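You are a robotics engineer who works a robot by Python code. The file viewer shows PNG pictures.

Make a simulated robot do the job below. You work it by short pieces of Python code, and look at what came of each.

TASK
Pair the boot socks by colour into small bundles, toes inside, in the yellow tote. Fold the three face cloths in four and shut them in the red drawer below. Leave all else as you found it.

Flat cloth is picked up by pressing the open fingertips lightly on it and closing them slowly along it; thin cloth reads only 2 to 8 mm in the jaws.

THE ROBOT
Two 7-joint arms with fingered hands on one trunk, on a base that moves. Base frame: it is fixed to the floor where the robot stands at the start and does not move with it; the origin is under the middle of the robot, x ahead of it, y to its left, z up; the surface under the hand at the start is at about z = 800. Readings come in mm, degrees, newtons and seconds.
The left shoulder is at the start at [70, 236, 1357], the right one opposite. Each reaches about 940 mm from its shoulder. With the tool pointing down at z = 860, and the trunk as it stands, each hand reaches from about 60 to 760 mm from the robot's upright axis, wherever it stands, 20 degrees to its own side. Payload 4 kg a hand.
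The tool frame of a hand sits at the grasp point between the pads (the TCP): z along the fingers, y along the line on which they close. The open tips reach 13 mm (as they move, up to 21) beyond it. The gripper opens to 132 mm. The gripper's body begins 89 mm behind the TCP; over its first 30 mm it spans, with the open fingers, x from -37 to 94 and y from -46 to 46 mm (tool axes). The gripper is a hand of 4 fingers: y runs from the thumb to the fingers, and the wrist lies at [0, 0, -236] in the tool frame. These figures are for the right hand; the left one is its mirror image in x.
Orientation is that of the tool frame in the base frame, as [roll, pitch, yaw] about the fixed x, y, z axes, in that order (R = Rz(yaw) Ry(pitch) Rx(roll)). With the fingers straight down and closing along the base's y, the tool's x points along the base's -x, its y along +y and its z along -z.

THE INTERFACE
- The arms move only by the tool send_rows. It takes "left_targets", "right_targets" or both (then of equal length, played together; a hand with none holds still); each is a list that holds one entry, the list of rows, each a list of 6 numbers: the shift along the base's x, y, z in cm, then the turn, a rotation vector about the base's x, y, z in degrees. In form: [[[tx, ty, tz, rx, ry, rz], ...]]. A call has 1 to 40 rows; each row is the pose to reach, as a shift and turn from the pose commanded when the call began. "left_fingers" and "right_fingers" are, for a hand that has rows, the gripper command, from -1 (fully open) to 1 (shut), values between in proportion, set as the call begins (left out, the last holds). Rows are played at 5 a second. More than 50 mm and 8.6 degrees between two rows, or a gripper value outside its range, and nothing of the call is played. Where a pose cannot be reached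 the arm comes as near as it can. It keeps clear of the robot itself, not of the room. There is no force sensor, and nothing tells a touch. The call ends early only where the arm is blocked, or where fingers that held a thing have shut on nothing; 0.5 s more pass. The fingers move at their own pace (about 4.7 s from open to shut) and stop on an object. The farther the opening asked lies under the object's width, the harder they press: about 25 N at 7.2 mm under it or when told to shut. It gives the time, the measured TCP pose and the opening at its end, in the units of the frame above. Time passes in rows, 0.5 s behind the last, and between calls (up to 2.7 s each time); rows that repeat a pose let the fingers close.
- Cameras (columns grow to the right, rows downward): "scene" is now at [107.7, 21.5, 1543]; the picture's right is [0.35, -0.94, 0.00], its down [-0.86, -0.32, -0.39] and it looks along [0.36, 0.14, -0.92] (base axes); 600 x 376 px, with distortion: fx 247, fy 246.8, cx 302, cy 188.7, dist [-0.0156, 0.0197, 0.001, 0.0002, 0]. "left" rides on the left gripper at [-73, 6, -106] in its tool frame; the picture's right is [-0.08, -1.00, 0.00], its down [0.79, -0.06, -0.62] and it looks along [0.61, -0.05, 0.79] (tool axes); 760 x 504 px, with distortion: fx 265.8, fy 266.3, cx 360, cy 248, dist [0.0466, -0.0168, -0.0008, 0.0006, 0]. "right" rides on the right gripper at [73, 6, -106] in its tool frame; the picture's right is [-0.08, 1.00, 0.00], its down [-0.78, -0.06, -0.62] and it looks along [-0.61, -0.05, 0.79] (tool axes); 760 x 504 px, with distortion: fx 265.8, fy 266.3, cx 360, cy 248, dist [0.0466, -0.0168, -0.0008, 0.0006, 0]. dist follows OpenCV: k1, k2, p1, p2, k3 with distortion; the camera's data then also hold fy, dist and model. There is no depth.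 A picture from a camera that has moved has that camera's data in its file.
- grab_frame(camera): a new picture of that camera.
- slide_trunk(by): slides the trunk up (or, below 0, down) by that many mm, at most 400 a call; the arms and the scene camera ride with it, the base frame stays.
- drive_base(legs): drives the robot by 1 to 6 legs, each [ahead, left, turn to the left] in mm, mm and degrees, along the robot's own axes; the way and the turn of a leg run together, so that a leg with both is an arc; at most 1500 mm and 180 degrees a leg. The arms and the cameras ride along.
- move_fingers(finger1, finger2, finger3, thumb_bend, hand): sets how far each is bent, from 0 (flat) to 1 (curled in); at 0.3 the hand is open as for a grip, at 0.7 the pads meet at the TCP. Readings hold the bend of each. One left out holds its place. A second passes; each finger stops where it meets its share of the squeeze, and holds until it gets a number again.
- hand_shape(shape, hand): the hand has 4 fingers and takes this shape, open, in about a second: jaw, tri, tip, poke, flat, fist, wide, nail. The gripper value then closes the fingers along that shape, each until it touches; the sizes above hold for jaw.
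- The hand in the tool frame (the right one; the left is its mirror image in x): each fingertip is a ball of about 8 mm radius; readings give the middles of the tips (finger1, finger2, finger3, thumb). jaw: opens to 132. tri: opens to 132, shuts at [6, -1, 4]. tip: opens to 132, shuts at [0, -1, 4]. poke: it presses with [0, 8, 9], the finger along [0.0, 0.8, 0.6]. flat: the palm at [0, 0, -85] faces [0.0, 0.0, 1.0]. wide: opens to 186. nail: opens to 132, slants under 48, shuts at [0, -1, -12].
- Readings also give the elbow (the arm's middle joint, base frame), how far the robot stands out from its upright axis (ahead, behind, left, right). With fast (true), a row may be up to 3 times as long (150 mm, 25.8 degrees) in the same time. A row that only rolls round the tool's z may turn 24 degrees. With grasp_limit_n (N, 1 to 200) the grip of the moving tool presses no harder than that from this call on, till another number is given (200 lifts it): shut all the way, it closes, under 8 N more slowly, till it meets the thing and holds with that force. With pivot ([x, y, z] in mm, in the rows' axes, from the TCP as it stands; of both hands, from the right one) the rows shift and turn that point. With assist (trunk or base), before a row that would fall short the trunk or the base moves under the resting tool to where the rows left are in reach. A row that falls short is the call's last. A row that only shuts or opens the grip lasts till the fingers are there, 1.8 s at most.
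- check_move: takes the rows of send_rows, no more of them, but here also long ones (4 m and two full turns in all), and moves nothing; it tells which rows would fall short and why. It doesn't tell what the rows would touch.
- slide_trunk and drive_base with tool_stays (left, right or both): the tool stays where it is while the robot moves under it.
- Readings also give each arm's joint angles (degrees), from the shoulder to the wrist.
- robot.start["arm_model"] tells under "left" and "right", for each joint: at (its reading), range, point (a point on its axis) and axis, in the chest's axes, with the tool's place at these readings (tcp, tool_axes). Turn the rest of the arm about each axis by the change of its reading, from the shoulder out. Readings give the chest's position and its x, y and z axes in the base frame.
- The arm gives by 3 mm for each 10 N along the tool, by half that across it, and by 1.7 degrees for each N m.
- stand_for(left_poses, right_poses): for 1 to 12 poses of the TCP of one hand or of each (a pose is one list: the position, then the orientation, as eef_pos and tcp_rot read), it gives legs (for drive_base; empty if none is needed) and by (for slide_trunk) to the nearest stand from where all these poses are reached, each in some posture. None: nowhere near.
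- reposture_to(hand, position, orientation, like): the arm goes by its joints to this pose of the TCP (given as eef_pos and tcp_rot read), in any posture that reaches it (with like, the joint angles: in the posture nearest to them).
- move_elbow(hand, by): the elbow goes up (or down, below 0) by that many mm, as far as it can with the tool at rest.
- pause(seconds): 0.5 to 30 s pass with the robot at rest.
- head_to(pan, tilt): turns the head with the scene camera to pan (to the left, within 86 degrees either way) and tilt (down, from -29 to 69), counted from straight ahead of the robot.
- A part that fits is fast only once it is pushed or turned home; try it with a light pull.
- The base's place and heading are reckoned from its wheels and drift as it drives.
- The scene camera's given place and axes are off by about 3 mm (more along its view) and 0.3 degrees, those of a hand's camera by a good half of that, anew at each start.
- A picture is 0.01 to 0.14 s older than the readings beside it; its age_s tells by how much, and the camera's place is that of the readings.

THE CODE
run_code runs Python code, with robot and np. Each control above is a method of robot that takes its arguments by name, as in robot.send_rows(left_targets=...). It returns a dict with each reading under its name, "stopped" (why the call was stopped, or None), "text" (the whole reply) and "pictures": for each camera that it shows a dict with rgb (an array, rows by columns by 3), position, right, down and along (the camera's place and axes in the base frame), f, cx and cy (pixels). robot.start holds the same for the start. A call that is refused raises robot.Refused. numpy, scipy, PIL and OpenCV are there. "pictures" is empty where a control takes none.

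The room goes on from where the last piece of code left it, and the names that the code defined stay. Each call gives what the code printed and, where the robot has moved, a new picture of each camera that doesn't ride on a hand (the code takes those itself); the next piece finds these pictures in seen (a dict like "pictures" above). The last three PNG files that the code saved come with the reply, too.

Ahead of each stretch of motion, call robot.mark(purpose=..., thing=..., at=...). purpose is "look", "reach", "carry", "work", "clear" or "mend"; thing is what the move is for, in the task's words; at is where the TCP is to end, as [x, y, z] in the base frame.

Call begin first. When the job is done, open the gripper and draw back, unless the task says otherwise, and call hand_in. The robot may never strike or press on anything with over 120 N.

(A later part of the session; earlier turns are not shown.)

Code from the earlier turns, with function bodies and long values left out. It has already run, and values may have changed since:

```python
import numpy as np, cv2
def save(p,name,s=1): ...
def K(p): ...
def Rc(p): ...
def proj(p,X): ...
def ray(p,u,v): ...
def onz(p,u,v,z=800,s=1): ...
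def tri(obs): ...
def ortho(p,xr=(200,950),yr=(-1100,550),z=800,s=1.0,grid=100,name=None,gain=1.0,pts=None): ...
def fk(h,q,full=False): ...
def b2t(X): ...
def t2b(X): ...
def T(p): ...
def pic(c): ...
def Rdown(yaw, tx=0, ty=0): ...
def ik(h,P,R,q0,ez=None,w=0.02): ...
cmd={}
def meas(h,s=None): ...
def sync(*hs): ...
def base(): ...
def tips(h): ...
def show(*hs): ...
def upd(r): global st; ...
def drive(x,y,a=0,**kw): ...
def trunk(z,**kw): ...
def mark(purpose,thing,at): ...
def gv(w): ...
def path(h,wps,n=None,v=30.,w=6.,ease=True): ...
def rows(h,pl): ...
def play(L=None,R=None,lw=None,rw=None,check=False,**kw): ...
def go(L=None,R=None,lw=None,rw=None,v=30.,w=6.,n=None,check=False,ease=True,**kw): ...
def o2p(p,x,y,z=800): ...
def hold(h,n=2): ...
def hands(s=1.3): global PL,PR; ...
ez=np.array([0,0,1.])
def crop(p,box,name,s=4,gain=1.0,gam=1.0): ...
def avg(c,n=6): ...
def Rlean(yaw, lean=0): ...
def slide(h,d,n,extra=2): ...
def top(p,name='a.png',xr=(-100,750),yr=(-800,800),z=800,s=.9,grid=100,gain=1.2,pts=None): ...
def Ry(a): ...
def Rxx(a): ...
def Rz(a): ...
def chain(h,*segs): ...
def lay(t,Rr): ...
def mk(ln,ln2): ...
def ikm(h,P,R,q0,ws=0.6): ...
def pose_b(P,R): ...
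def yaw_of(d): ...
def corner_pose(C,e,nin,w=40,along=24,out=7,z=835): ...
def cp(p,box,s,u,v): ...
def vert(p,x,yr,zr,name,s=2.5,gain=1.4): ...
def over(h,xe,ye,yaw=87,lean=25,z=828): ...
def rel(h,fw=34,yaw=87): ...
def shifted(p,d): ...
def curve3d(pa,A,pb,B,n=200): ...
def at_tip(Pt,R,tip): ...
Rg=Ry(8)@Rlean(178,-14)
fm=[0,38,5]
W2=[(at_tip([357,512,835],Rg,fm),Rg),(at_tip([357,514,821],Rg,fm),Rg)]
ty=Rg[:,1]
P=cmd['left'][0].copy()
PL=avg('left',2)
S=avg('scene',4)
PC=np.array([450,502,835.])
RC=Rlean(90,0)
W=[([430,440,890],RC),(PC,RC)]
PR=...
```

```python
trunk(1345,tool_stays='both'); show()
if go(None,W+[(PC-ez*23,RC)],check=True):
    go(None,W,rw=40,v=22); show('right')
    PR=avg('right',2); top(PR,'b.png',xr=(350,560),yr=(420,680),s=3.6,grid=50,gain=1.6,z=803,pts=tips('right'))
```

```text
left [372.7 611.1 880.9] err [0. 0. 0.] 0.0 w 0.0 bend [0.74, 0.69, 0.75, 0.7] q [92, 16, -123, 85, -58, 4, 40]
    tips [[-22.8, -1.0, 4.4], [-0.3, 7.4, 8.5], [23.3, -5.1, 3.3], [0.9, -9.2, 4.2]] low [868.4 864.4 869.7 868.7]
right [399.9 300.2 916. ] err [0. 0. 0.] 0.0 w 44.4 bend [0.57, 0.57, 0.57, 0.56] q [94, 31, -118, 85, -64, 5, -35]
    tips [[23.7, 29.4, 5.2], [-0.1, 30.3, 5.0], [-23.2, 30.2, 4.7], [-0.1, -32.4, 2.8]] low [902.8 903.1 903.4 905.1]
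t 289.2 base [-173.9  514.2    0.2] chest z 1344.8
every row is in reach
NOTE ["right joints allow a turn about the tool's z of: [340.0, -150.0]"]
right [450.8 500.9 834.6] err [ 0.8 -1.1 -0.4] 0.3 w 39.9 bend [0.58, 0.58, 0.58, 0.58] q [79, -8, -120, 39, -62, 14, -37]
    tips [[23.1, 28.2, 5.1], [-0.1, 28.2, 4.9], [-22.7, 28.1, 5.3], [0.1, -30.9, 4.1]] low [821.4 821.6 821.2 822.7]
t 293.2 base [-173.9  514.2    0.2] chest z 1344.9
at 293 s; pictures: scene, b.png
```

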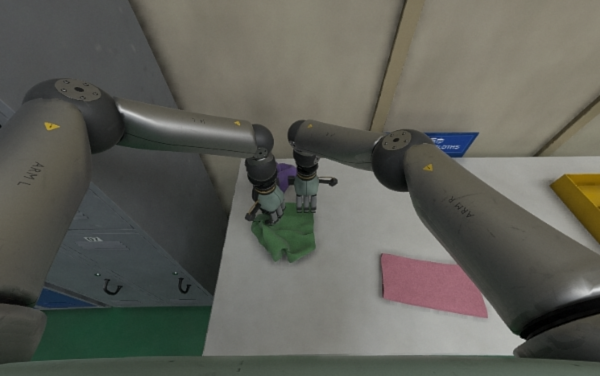

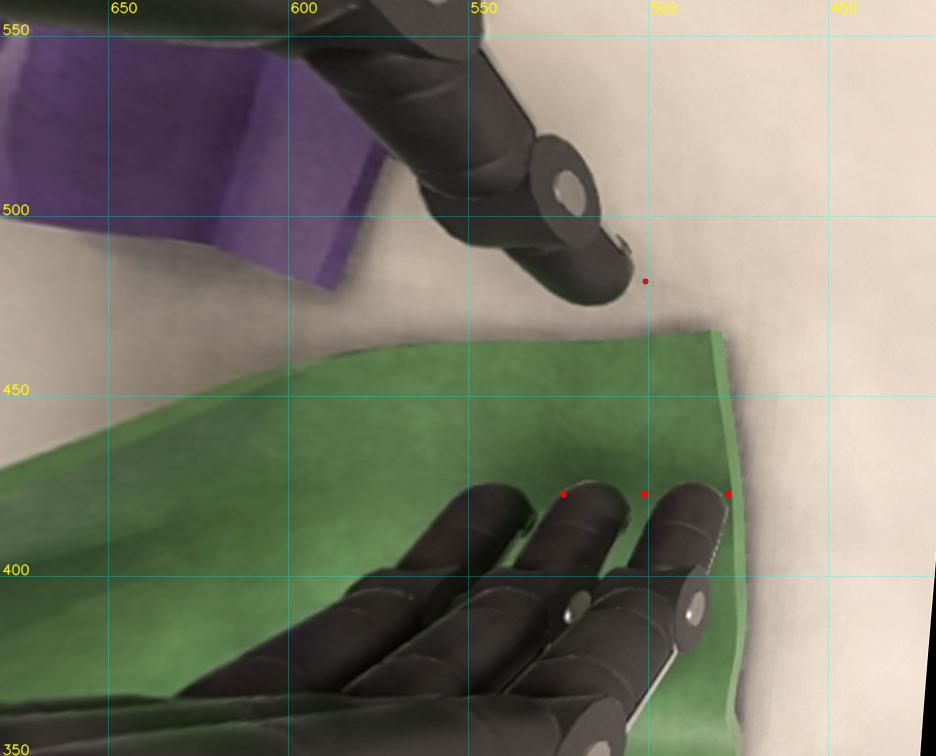

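```python
sync('right')
go(None,[([443,505,826],Rlean(90,3)),([443,505,812],Rlean(90,3))],v=9); show('right')
play(None,slide('right',[-14,0,-0.5],7,2),rw=0,grasp_limit_n=12); show('right')
PR=avg('right',2);crop(PR,(140,60,560,380),'b.png',2.6,1.6)
mark('carry','green face cloth, lift to hang it out',[340,420,1130])
L=[([372,612,905],Rdown(146)),([355,615,1010],Rdown(112)),([340,615,1130],Rdown(90))]
R=[([424,500,850],Rdown(90)),([375,455,990],Rdown(90)),([340,420,1130],Rdown(90))]
if go(L,R,v=26,check=True):
    go(L,R,v=26); show()
    S=avg('scene',4);PL=avg('left',2);PR=avg('right',2)
    crop(S,(170,110,430,330),'a.png',4,1.5);save(PL,'left.png',1.5)
```

```text
NOTE ["right joints allow a turn about the tool's z of: [210.0, -150.0]"]
right [444.1 505.9 814.1] err [1.1 0.9 2.1] 0.1 w 40.2 bend [0.58, 0.58, 0.58, 0.58] q [74, -17, -132, 21, -62, 29, -40]
    tips [[23.1, 28.2, 5.1], [-0.1, 28.2, 4.9], [-22.7, 28.1, 5.3], [0.0, -29.2, 2.9]] low [802.5 802.7 802.3 801.7]
t 294.3 base [-173.9  514.2    0.2] chest z 1345.1
NOTE ["right joints allow a turn about the tool's z of: [230.0, -150.0]"]
right [428.2 506.2 815. ] err [-0.8  1.2  3.5] 0.3 w 2.1 bend [0.7, 0.68, 0.7, 0.68] q [76, -11, -121, 33, -64, 18, -39]
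    tips [[23.9, 5.9, 6.1], [0.3, 12.1, 6.7], [-23.1, 7.0, 5.8], [0.0, -16.0, 5.4]] low [801.2 801.  801.6 800.7]
t 296.5 base [-174.   514.2    0.2] chest z 1344.9
every row is in reach
NOTE ["left joints allow a turn about the tool's z of: [170.0, -180.0]", "right joints allow a turn about the tool's z of: [180.0, -170.0]"]
left [ 339.8  615.3 1130.3] err [-0.2  0.3  0.3] 0.2 w 0.0 bend [0.74, 0.68, 0.75, 0.7] q [125, 22, -120, 105, -67, 27, -10]
    tips [[-22.6, -3.4, 3.2], [0.2, 9.5, 7.8], [23.3, -5.1, 3.3], [-0.4, -7.7, 3.8]] low [1119.1 1114.5 1119.  1118.5]
right [ 338.3  420.1 1130.8] err [-1.7  0.1  0.8] 0.2 w 0.0 bend [0.75, 0.68, 0.75, 0.71] q [122, 21, -116, 104, -70, 26, -10]
    tips [[23.0, -4.3, 3.3], [0.3, 12.1, 6.7], [-23.5, -2.9, 3.0], [0.0, -7.4, 1.6]] low [1119.5 1116.1 1119.8 1121.2]
t 300.4 base [-174.   514.2    0.2] chest z 1345.0
at 301 s; pictures: scene, b.png, a.png, left.png
```

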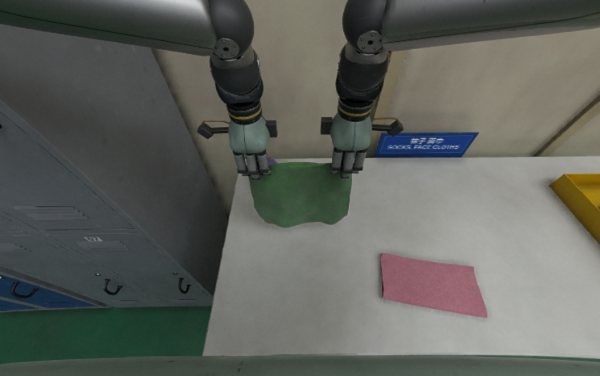

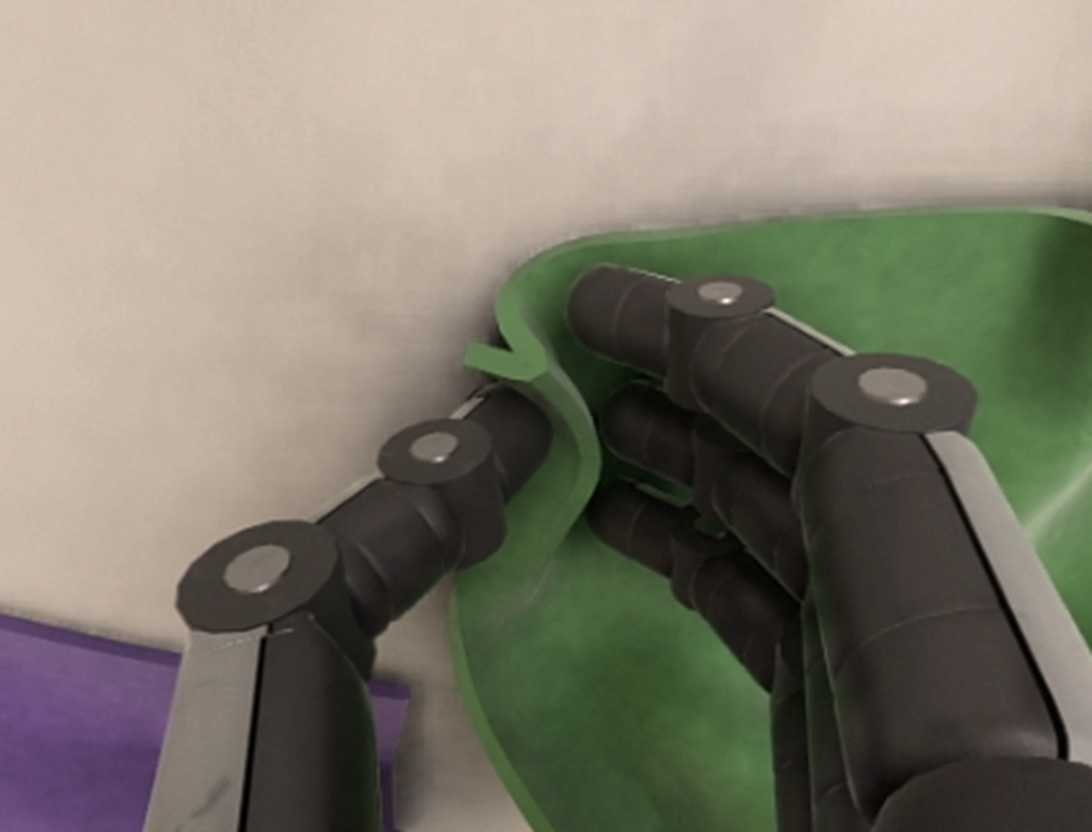

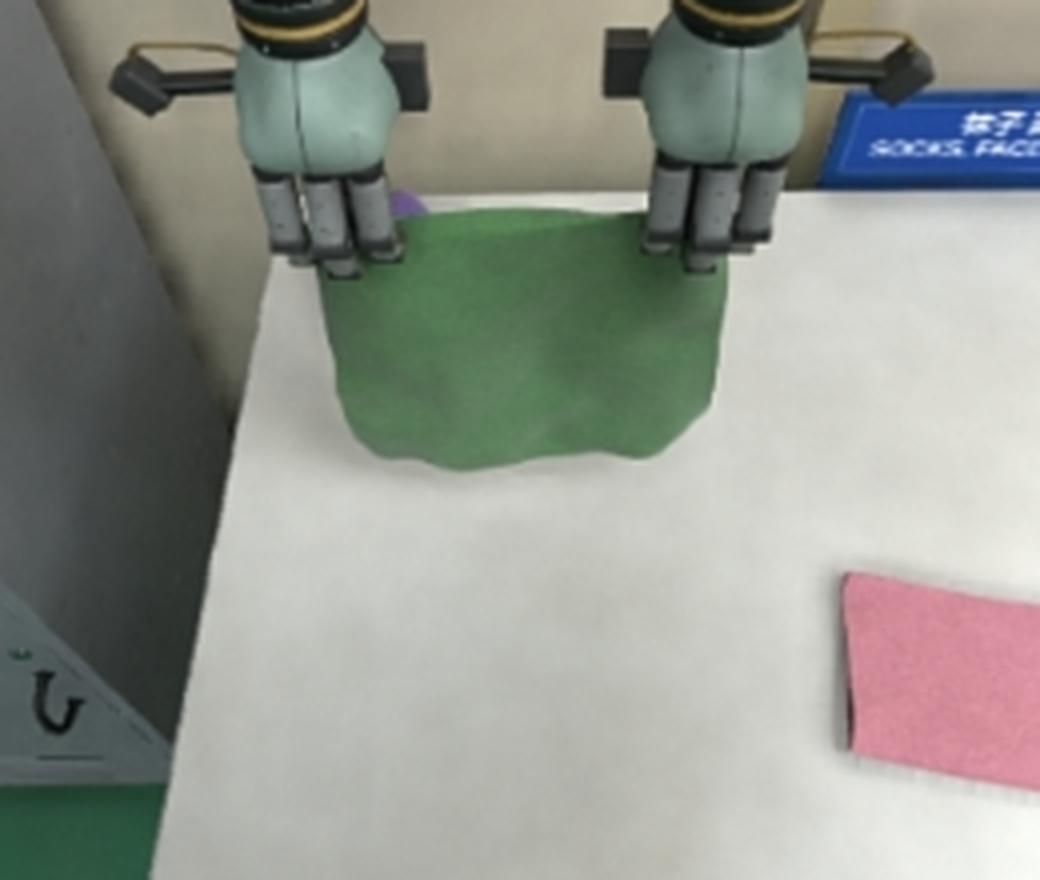

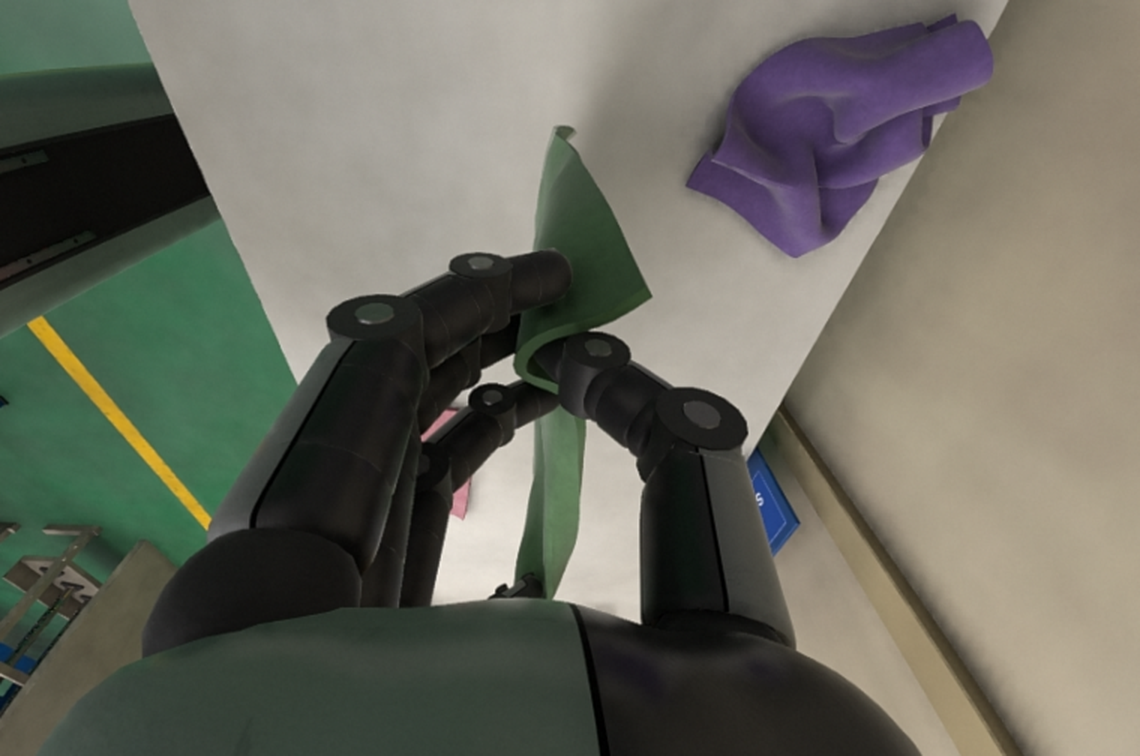

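```python
mark('carry','green face cloth to the table front',[180,390,1100])
drive(-350,505,0); show()
go([([180,603,1095],Rdown(90))],[([180,398,1095],Rdown(90))],v=14); show()
S=avg('scene',4);PL=avg('left',2);PR=avg('right',2)
crop(S,(170,110,430,330),'a.png',4,1.5);save(PL,'left.png',1.5);save(PR,'right.png',1.5)
```

```text
left [ 162.2  605.3 1131.2] err [0. 0. 0.] 0.0 w 0.0 bend [0.74, 0.68, 0.75, 0.7] q [125, 22, -120, 105, -67, 27, -10]
    tips [[-22.6, -3.4, 3.2], [0.2, 9.5, 7.8], [23.3, -5.1, 3.3], [-0.4, -7.7, 3.8]] low [1120.  1115.4 1119.9 1119.4]
right [ 159.6  410.7 1131.4] err [0. 0. 0.] 0.0 w 0.0 bend [0.75, 0.68, 0.75, 0.71] q [122, 21, -116, 104, -70, 26, -10]
    tips [[23.0, -4.3, 3.3], [0.3, 12.1, 6.7], [-23.5, -2.9, 3.0], [0.0, -7.4, 1.6]] low [1120.1 1116.7 1120.3 1121.8]
t 302.6 base [-349.   507.3   -0.4] chest z 1345.2
NOTE ["left joints allow a turn about the tool's z of: [170.0, -190.0]", "right joints allow a turn about the tool's z of: [190.0, -170.0]"]
left [ 181.2  600.4 1095.8] err [ 1.2 -2.6  0.8] 0.8 w 0.0 bend [0.74, 0.68, 0.74, 0.7] q [120, 20, -121, 101, -65, 24, -12]
    tips [[-22.6, -3.4, 3.2], [0.2, 9.5, 7.8], [22.9, -4.5, 3.6], [-0.4, -7.7, 3.8]] low [1084.5 1080.1 1084.3 1084. ]
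right [ 179.8  399.6 1095.5] err [-0.2  1.6  0.5] 0.4 w 0.0 bend [0.75, 0.68, 0.74, 0.71] q [118, 21, -118, 101, -68, 22, -13]
    tips [[23.0, -4.3, 3.3], [0.3, 12.1, 6.7], [-23.8, -2.4, 2.6], [0.0, -7.4, 1.6]] low [1084.1 1080.8 1085.  1085.9]
t 303.9 base [-348.8  507.4   -0.4] chest z 1345.2
at 304 s; pictures: scene, a.png, left.png, right.png
```

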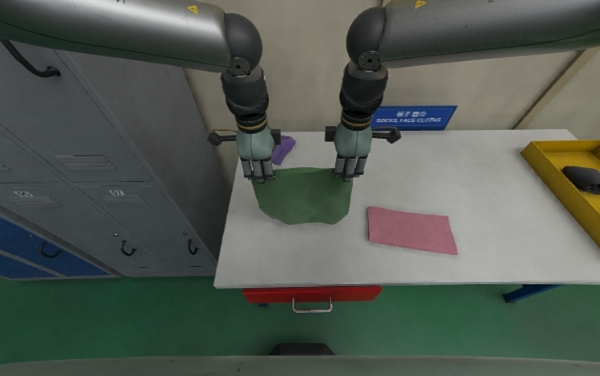

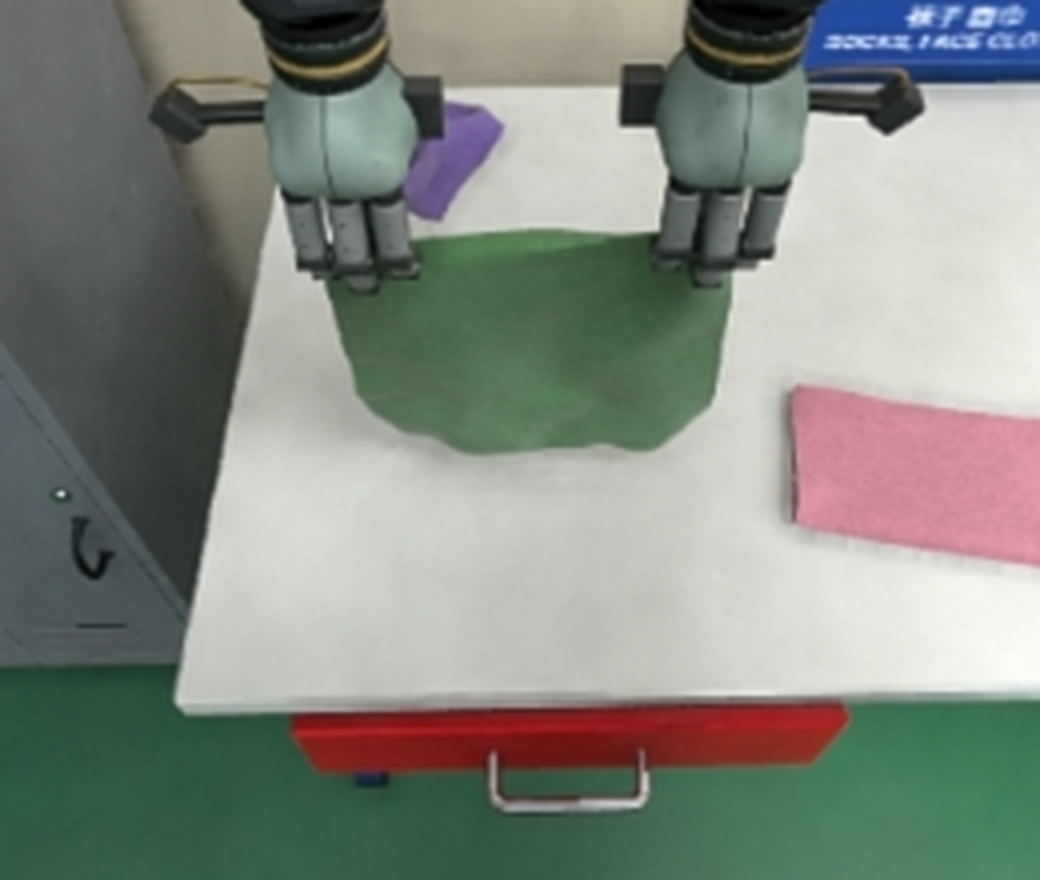

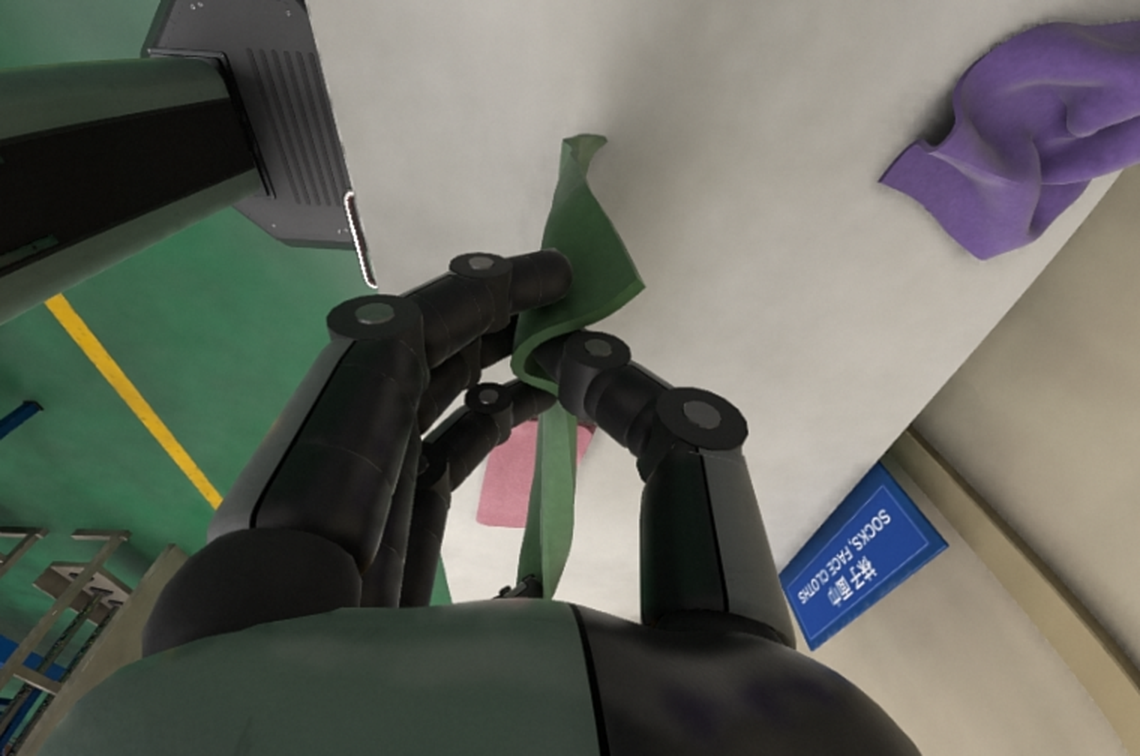

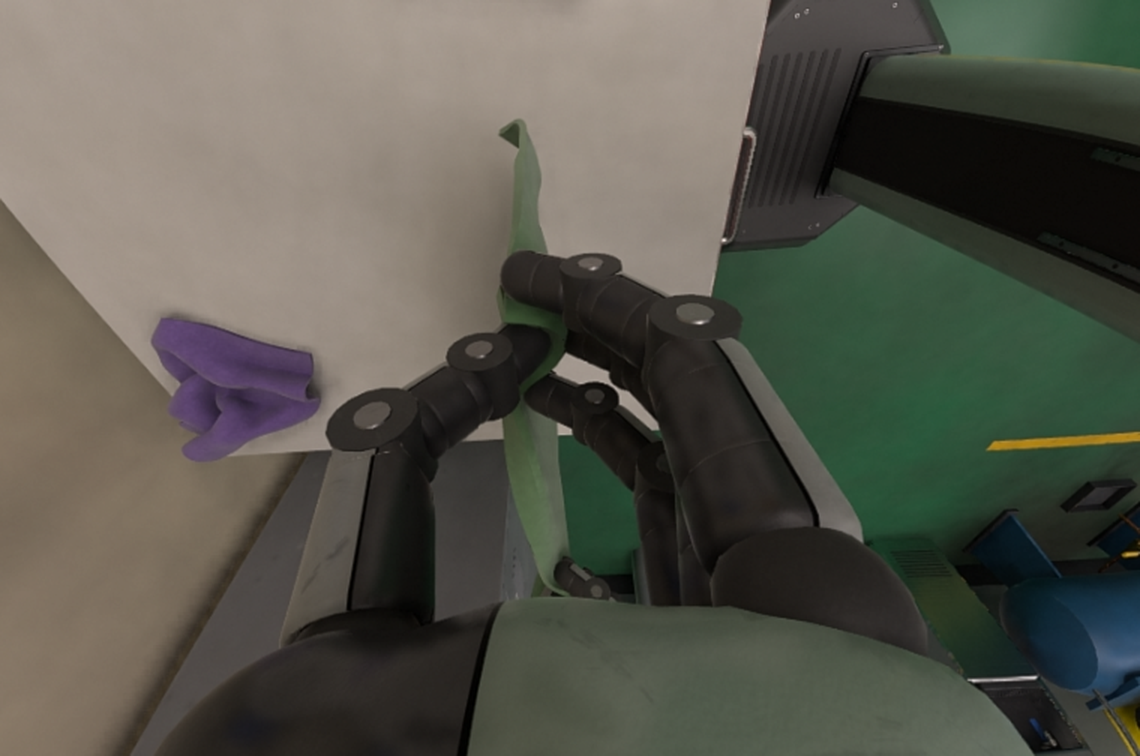

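```python
sync()
yl,yr_=cmd['left'][0][1],cmd['right'][0][1]
mark('work','fold the green face cloth in half',[-35,yr_,890])
xz=[(172,1068),(135,1028),(55,955),(-35,892)]
L=[([x,yl,z],Rdown(90)) for x,z in xz];R=[([x,yr_,z],Rdown(90)) for x,z in xz]
if go(L,R,v=18,check=True):
    go(L,R,v=18); show()
    S=avg('scene',4);PL=avg('left',2);PR=avg('right',2)
    top(S,'a.png',xr=(-80,300),yr=(280,730),s=2.4,grid=50,gain=1.3,z=804);top(PL,'b.png',xr=(-80,300),yr=(280,730),s=2.4,grid=50,gain=1.3,z=807);top(PR,'c.png',xr=(-80,300),yr=(280,730),s=2.4,grid=50,gain=1.4,z=804)
```

```text
every row is in reach
NOTE ["left joints allow a turn about the tool's z of: [190.0, -160.0]", "right joints allow a turn about the tool's z of: [160.0, -190.0]"]
left [-34.5 600.7 891.3] err [ 0.5  0.3 -0.7] 0.7 w 0.0 bend [0.74, 0.68, 0.74, 0.7] q [95, 18, -127, 129, -58, -18, 15]
    tips [[-22.6, -3.4, 3.2], [0.2, 9.5, 7.8], [23.3, -2.7, 3.9], [-0.4, -7.7, 3.8]] low [880.  875.5 879.5 879.5]
right [-33.9 400.  892.3] err [1.1 0.4 0.3] 0.4 w 0.0 bend [0.75, 0.68, 0.74, 0.71] q [95, 19, -127, 129, -58, -18, 13]
    tips [[23.0, -4.3, 3.3], [0.3, 12.1, 6.7], [-23.8, -2.4, 2.6], [0.0, -7.4, 1.6]] low [881.  877.6 881.7 882.7]
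t 308.6 base [-348.8  507.4   -0.4] chest z 1344.2
at 309 s; pictures: scene, a.png, b.png, c.png
```

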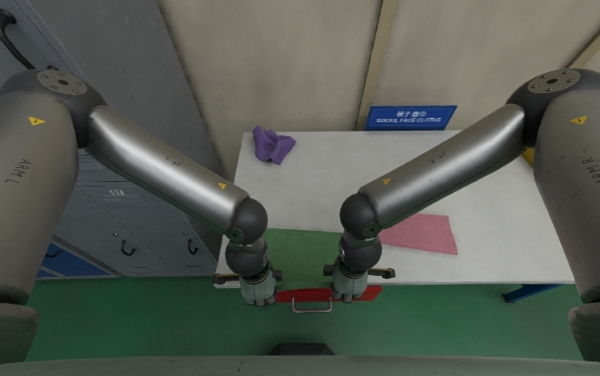

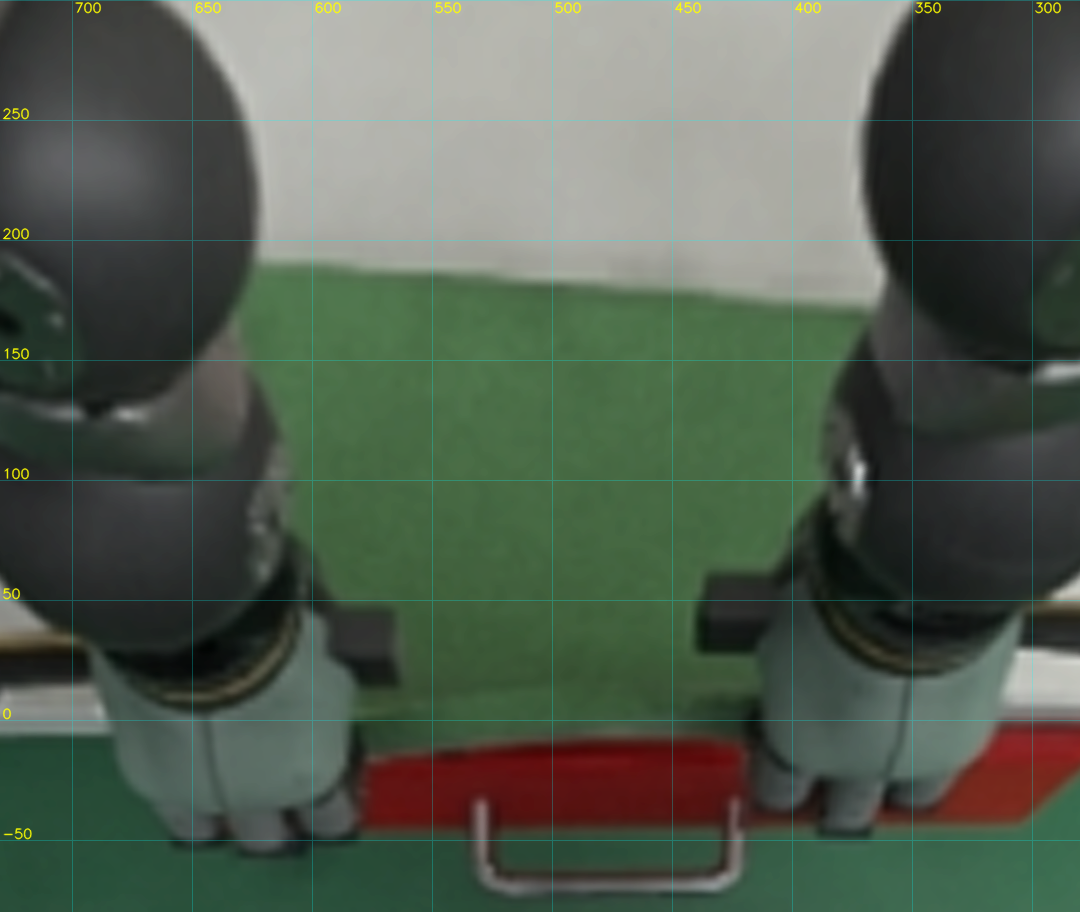

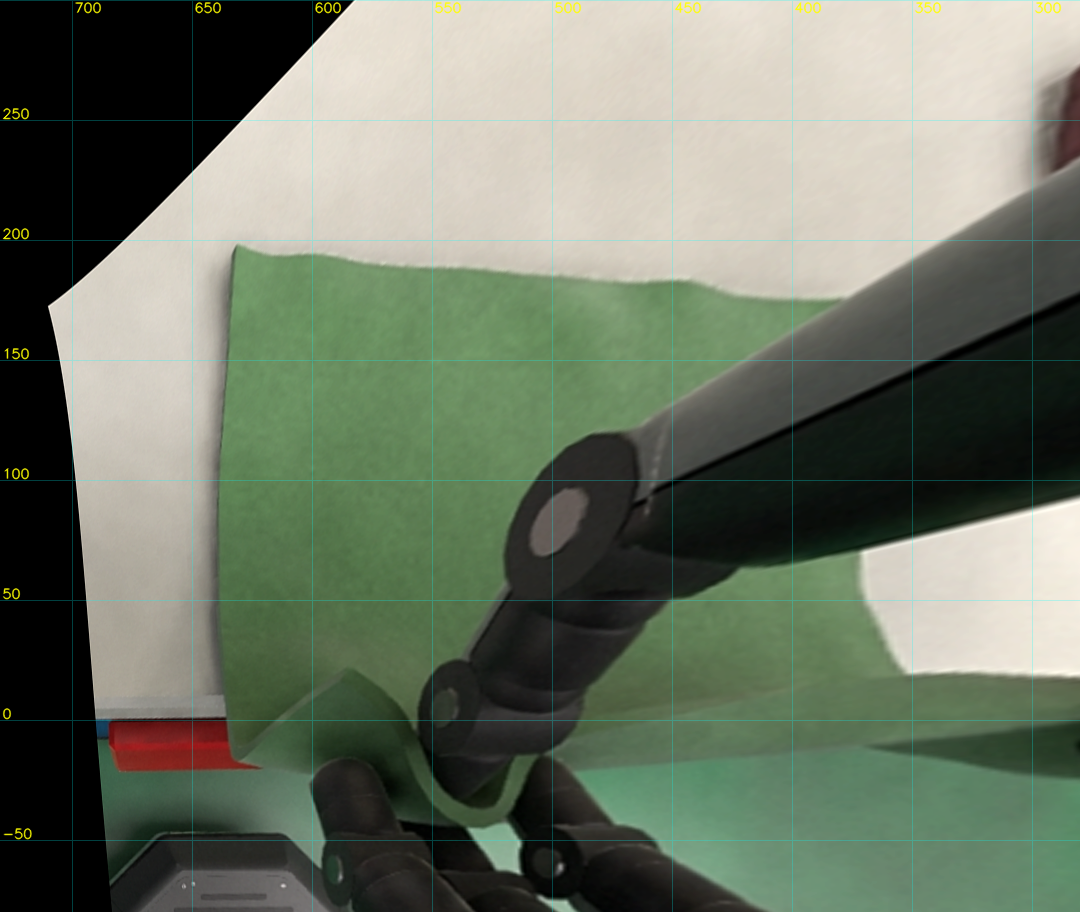

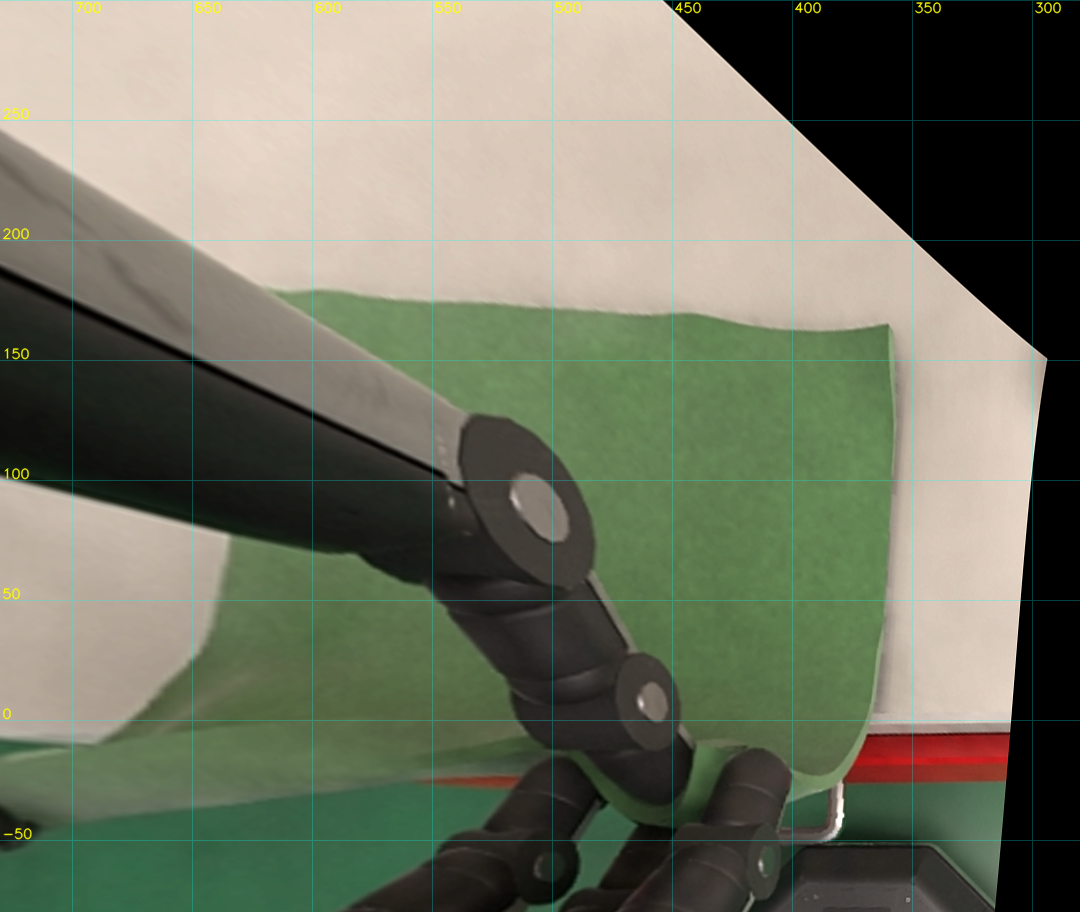

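```python
show()
p=pic('scene'); save(p,'s.png',2)
save(pic('left'),'l.png',1); save(pic('right'),'r.png',1)
```

```text
left [-34.5 600.7 891.3] err [ 0.5  0.3 -0.7] 0.7 w 0.0 bend [0.74, 0.68, 0.74, 0.7] q [95, 18, -127, 129, -58, -18, 15]
    tips [[-22.6, -3.4, 3.2], [0.2, 9.5, 7.8], [23.3, -2.7, 3.9], [-0.4, -7.7, 3.8]] low [880.  875.5 879.5 879.5]
right [-33.9 400.  892.3] err [1.1 0.4 0.3] 0.4 w 0.0 bend [0.75, 0.68, 0.74, 0.71] q [95, 19, -127, 129, -58, -18, 13]
    tips [[23.0, -4.3, 3.3], [0.3, 12.1, 6.7], [-23.8, -2.4, 2.6], [0.0, -7.4, 1.6]] low [881.  877.6 881.7 882.7]
t 308.6 base [-348.8  507.4   -0.4] chest z 1344.2
at 309 s; pictures: s.png, l.png, r.png
```

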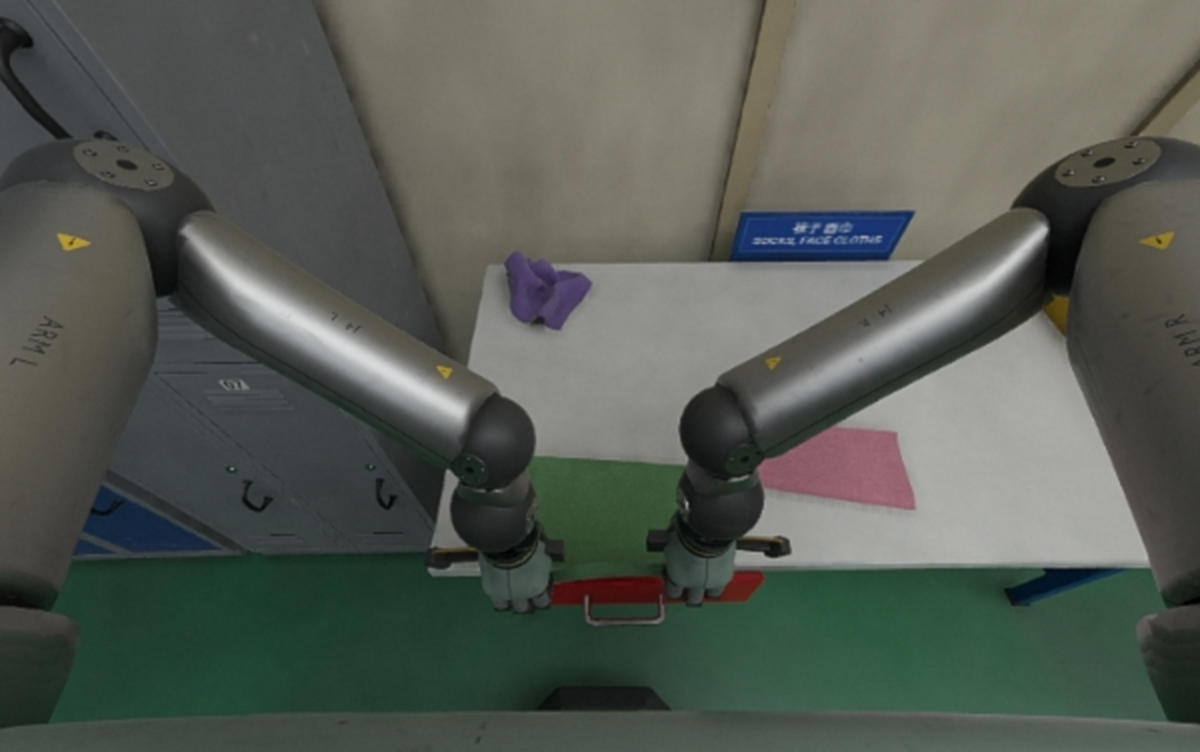

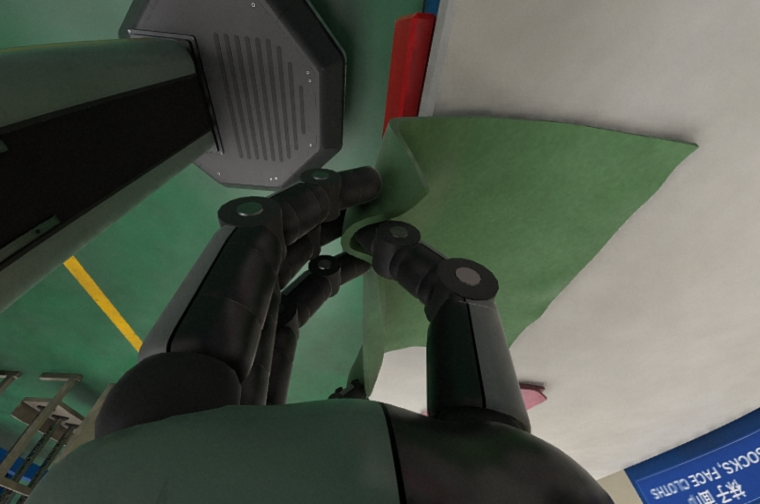

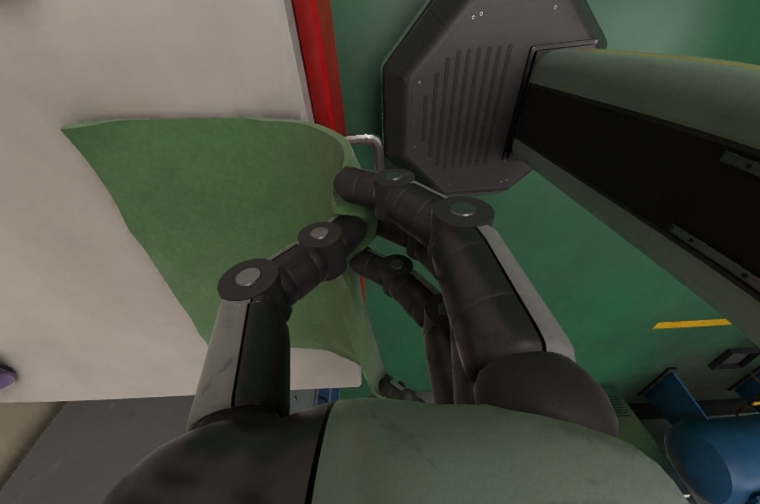

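```python
L=over('left',166,594,yaw=86,lean=20,z=833); R=over('right',124,395,yaw=86,lean=20,z=829)
if go(L,R,v=22,check=True):
    mark('work','green face cloth',(166,594,833))
    go(L,R,v=22)
    hands()
ps=pic('scene'); pl=pic('left'); pr=pic('right')
save(pl,'l.png',1.5); save(pr,'r.png',1.5); top(ps,'a.png',(-60,400),(250,750),s=2,grid=50)
```

```text
every row is in reach
NOTE ["left joints allow a turn about the tool's z of: [150.0, -220.0]", "right joints allow a turn about the tool's z of: [210.0, -160.0]"]
at 312 s; pictures: scene, l.png, r.png, a.png
```

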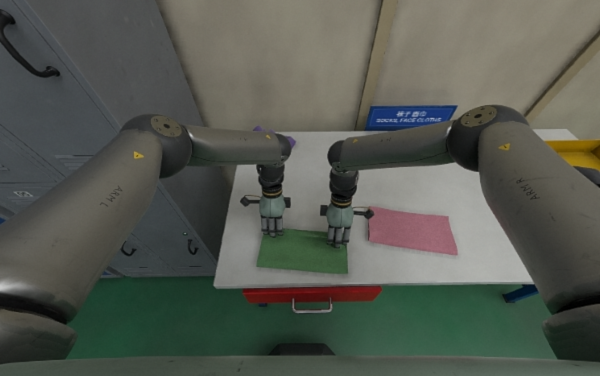

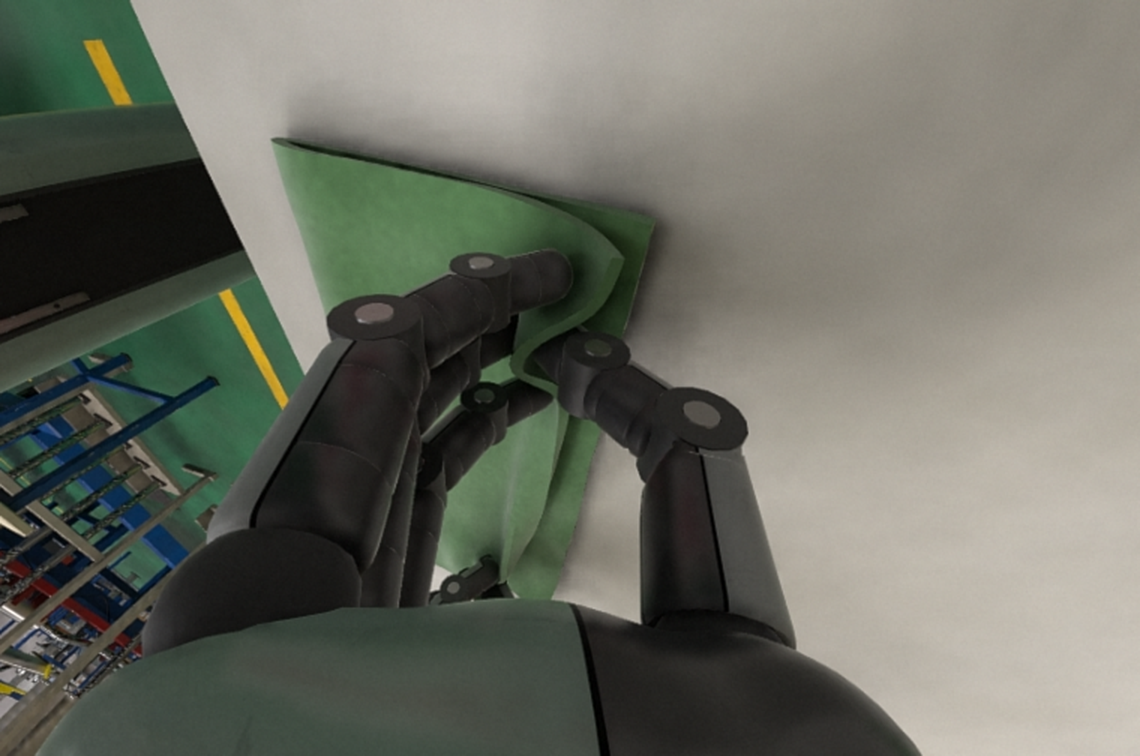

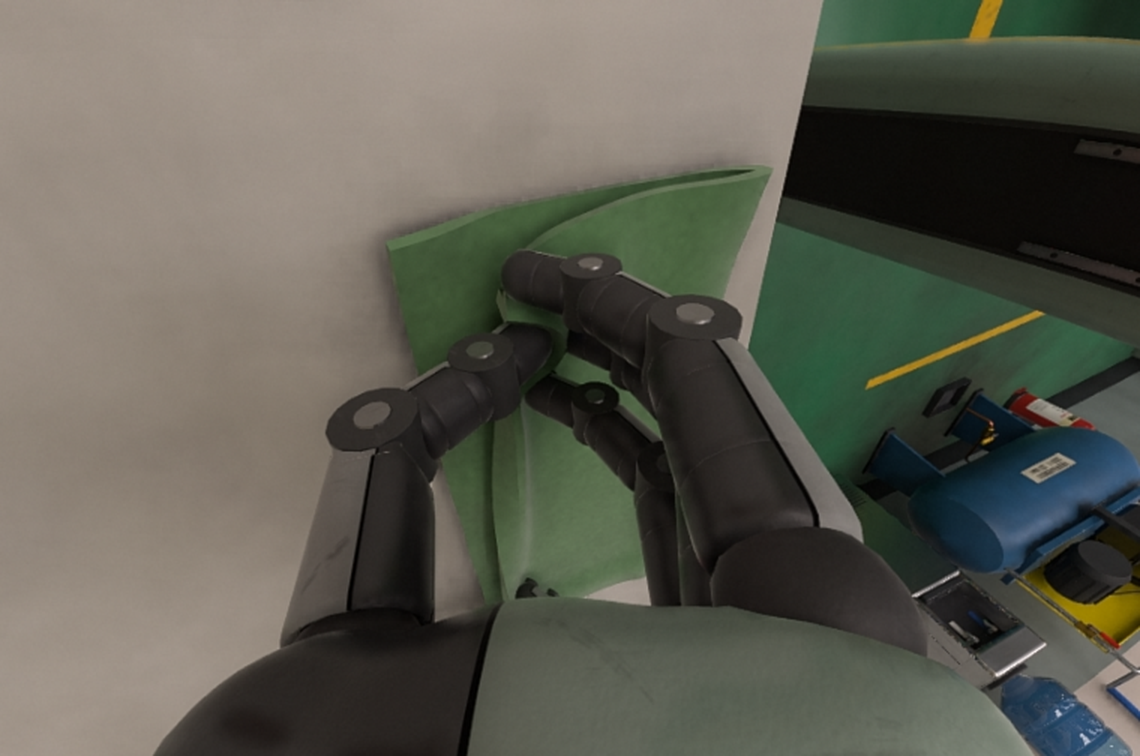

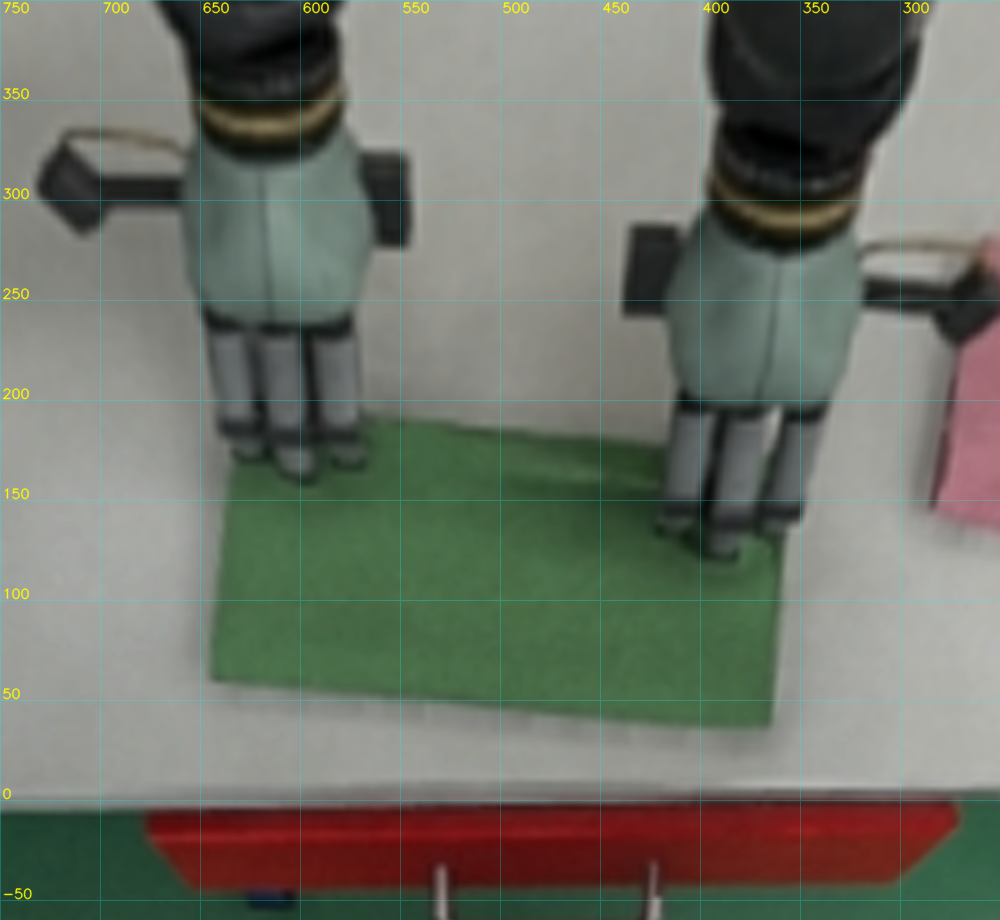

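```python
pr=avg('right',4); pl=avg('left',4)
crop(pr,(230,130,450,400),'r.png',4,1.6); crop(pl,(290,120,480,400),'l.png',4,1.5)
print(onz(pr,388,243,804,1.5),onz(pr,772,168,810,1.5),onz(pl,656,220,804,1.5),onz(pl,272,139,810,1.5), onz(pl,622,258,835,1.5))
show()
```

```text
[159.8 359.7 804. ] [ 25.9 367.  810. ] [192.8 628.6 804. ] [ 55.3 641.4 810. ] [188.5 627.2 835. ]
left [165.7 593.7 832.1] err [-0.3 -0.3 -0.9] 0.5 w 0.0 bend [0.74, 0.68, 0.74, 0.7] q [84, 3, -128, 58, -65, 30, -36]
    tips [[-22.6, -3.4, 3.2], [0.2, 9.5, 7.8], [22.8, -1.7, 3.9], [-0.4, -7.7, 3.8]] low [819.9 820.  819.9 817.9]
right [126.  396.1 829.1] err [2.  1.1 0.1] 0.4 w 0.0 bend [0.75, 0.67, 0.74, 0.71] q [86, 11, -128, 73, -59, 25, -23]
    tips [[23.0, -4.3, 3.3], [0.3, 12.1, 6.7], [-23.8, -2.4, 2.6], [0.0, -7.4, 1.6]] low [816.6 819.  817.8 817.1]
t 311.7 base [-348.8  507.4   -0.4] chest z 1345.2
at 312 s; pictures: r.png, l.png
```

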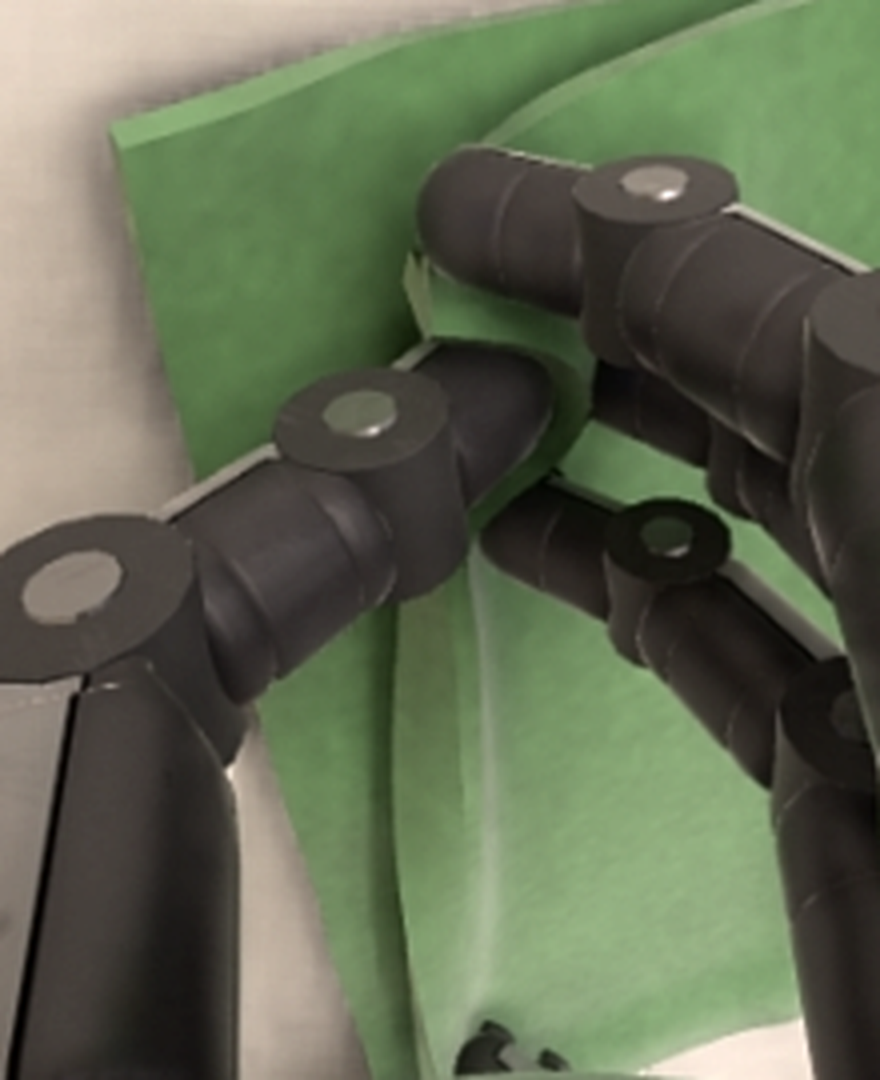

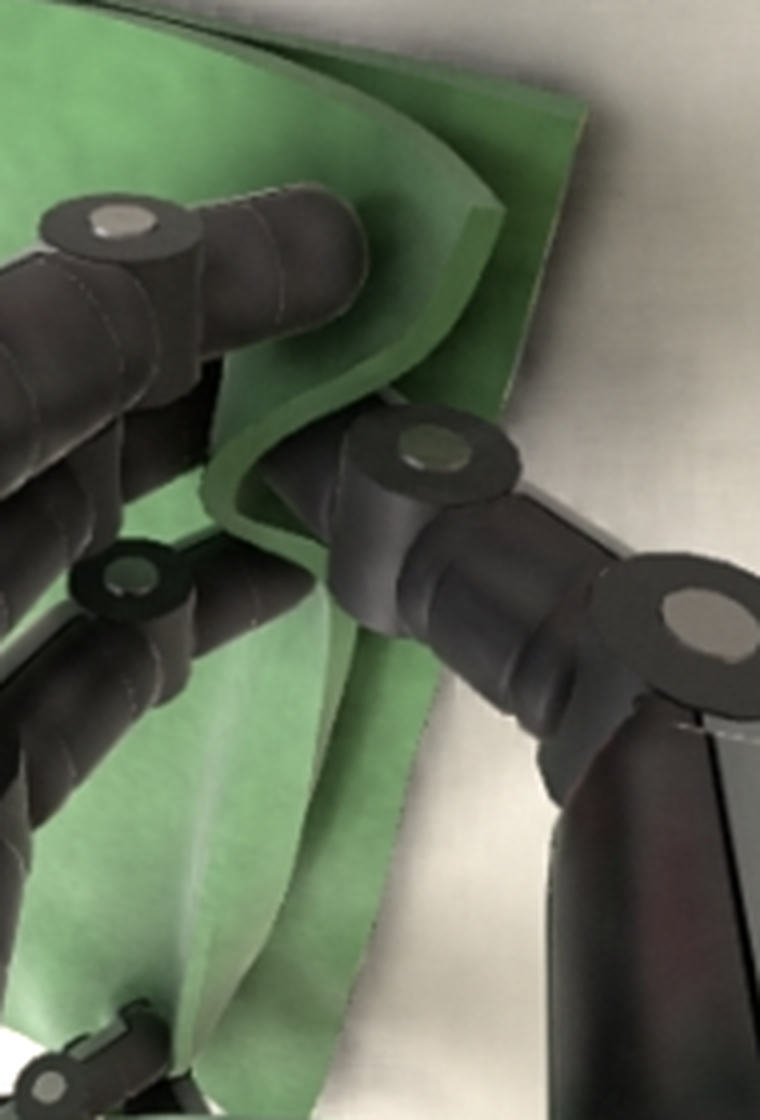

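```python
mark('clear','green face cloth',cmd['left'][0]+np.array([14,0,100]))
play(rel('left',yaw=86),rel('right',yaw=86),lw=44,rw=44)
ps=pic('scene'); pl=pic('left'); pr=pic('right')
save(pl,'l.png',1.5); save(pr,'r.png',1.5); top(ps,'a.png',(-60,400),(250,750),s=2,grid=50)
```

```text
NOTE ["left joints allow a turn about the tool's z of: [160.0, -200.0]", "right joints allow a turn about the tool's z of: [180.0, -170.0]"]
at 316 s; pictures: scene, l.png, r.png, a.png
```

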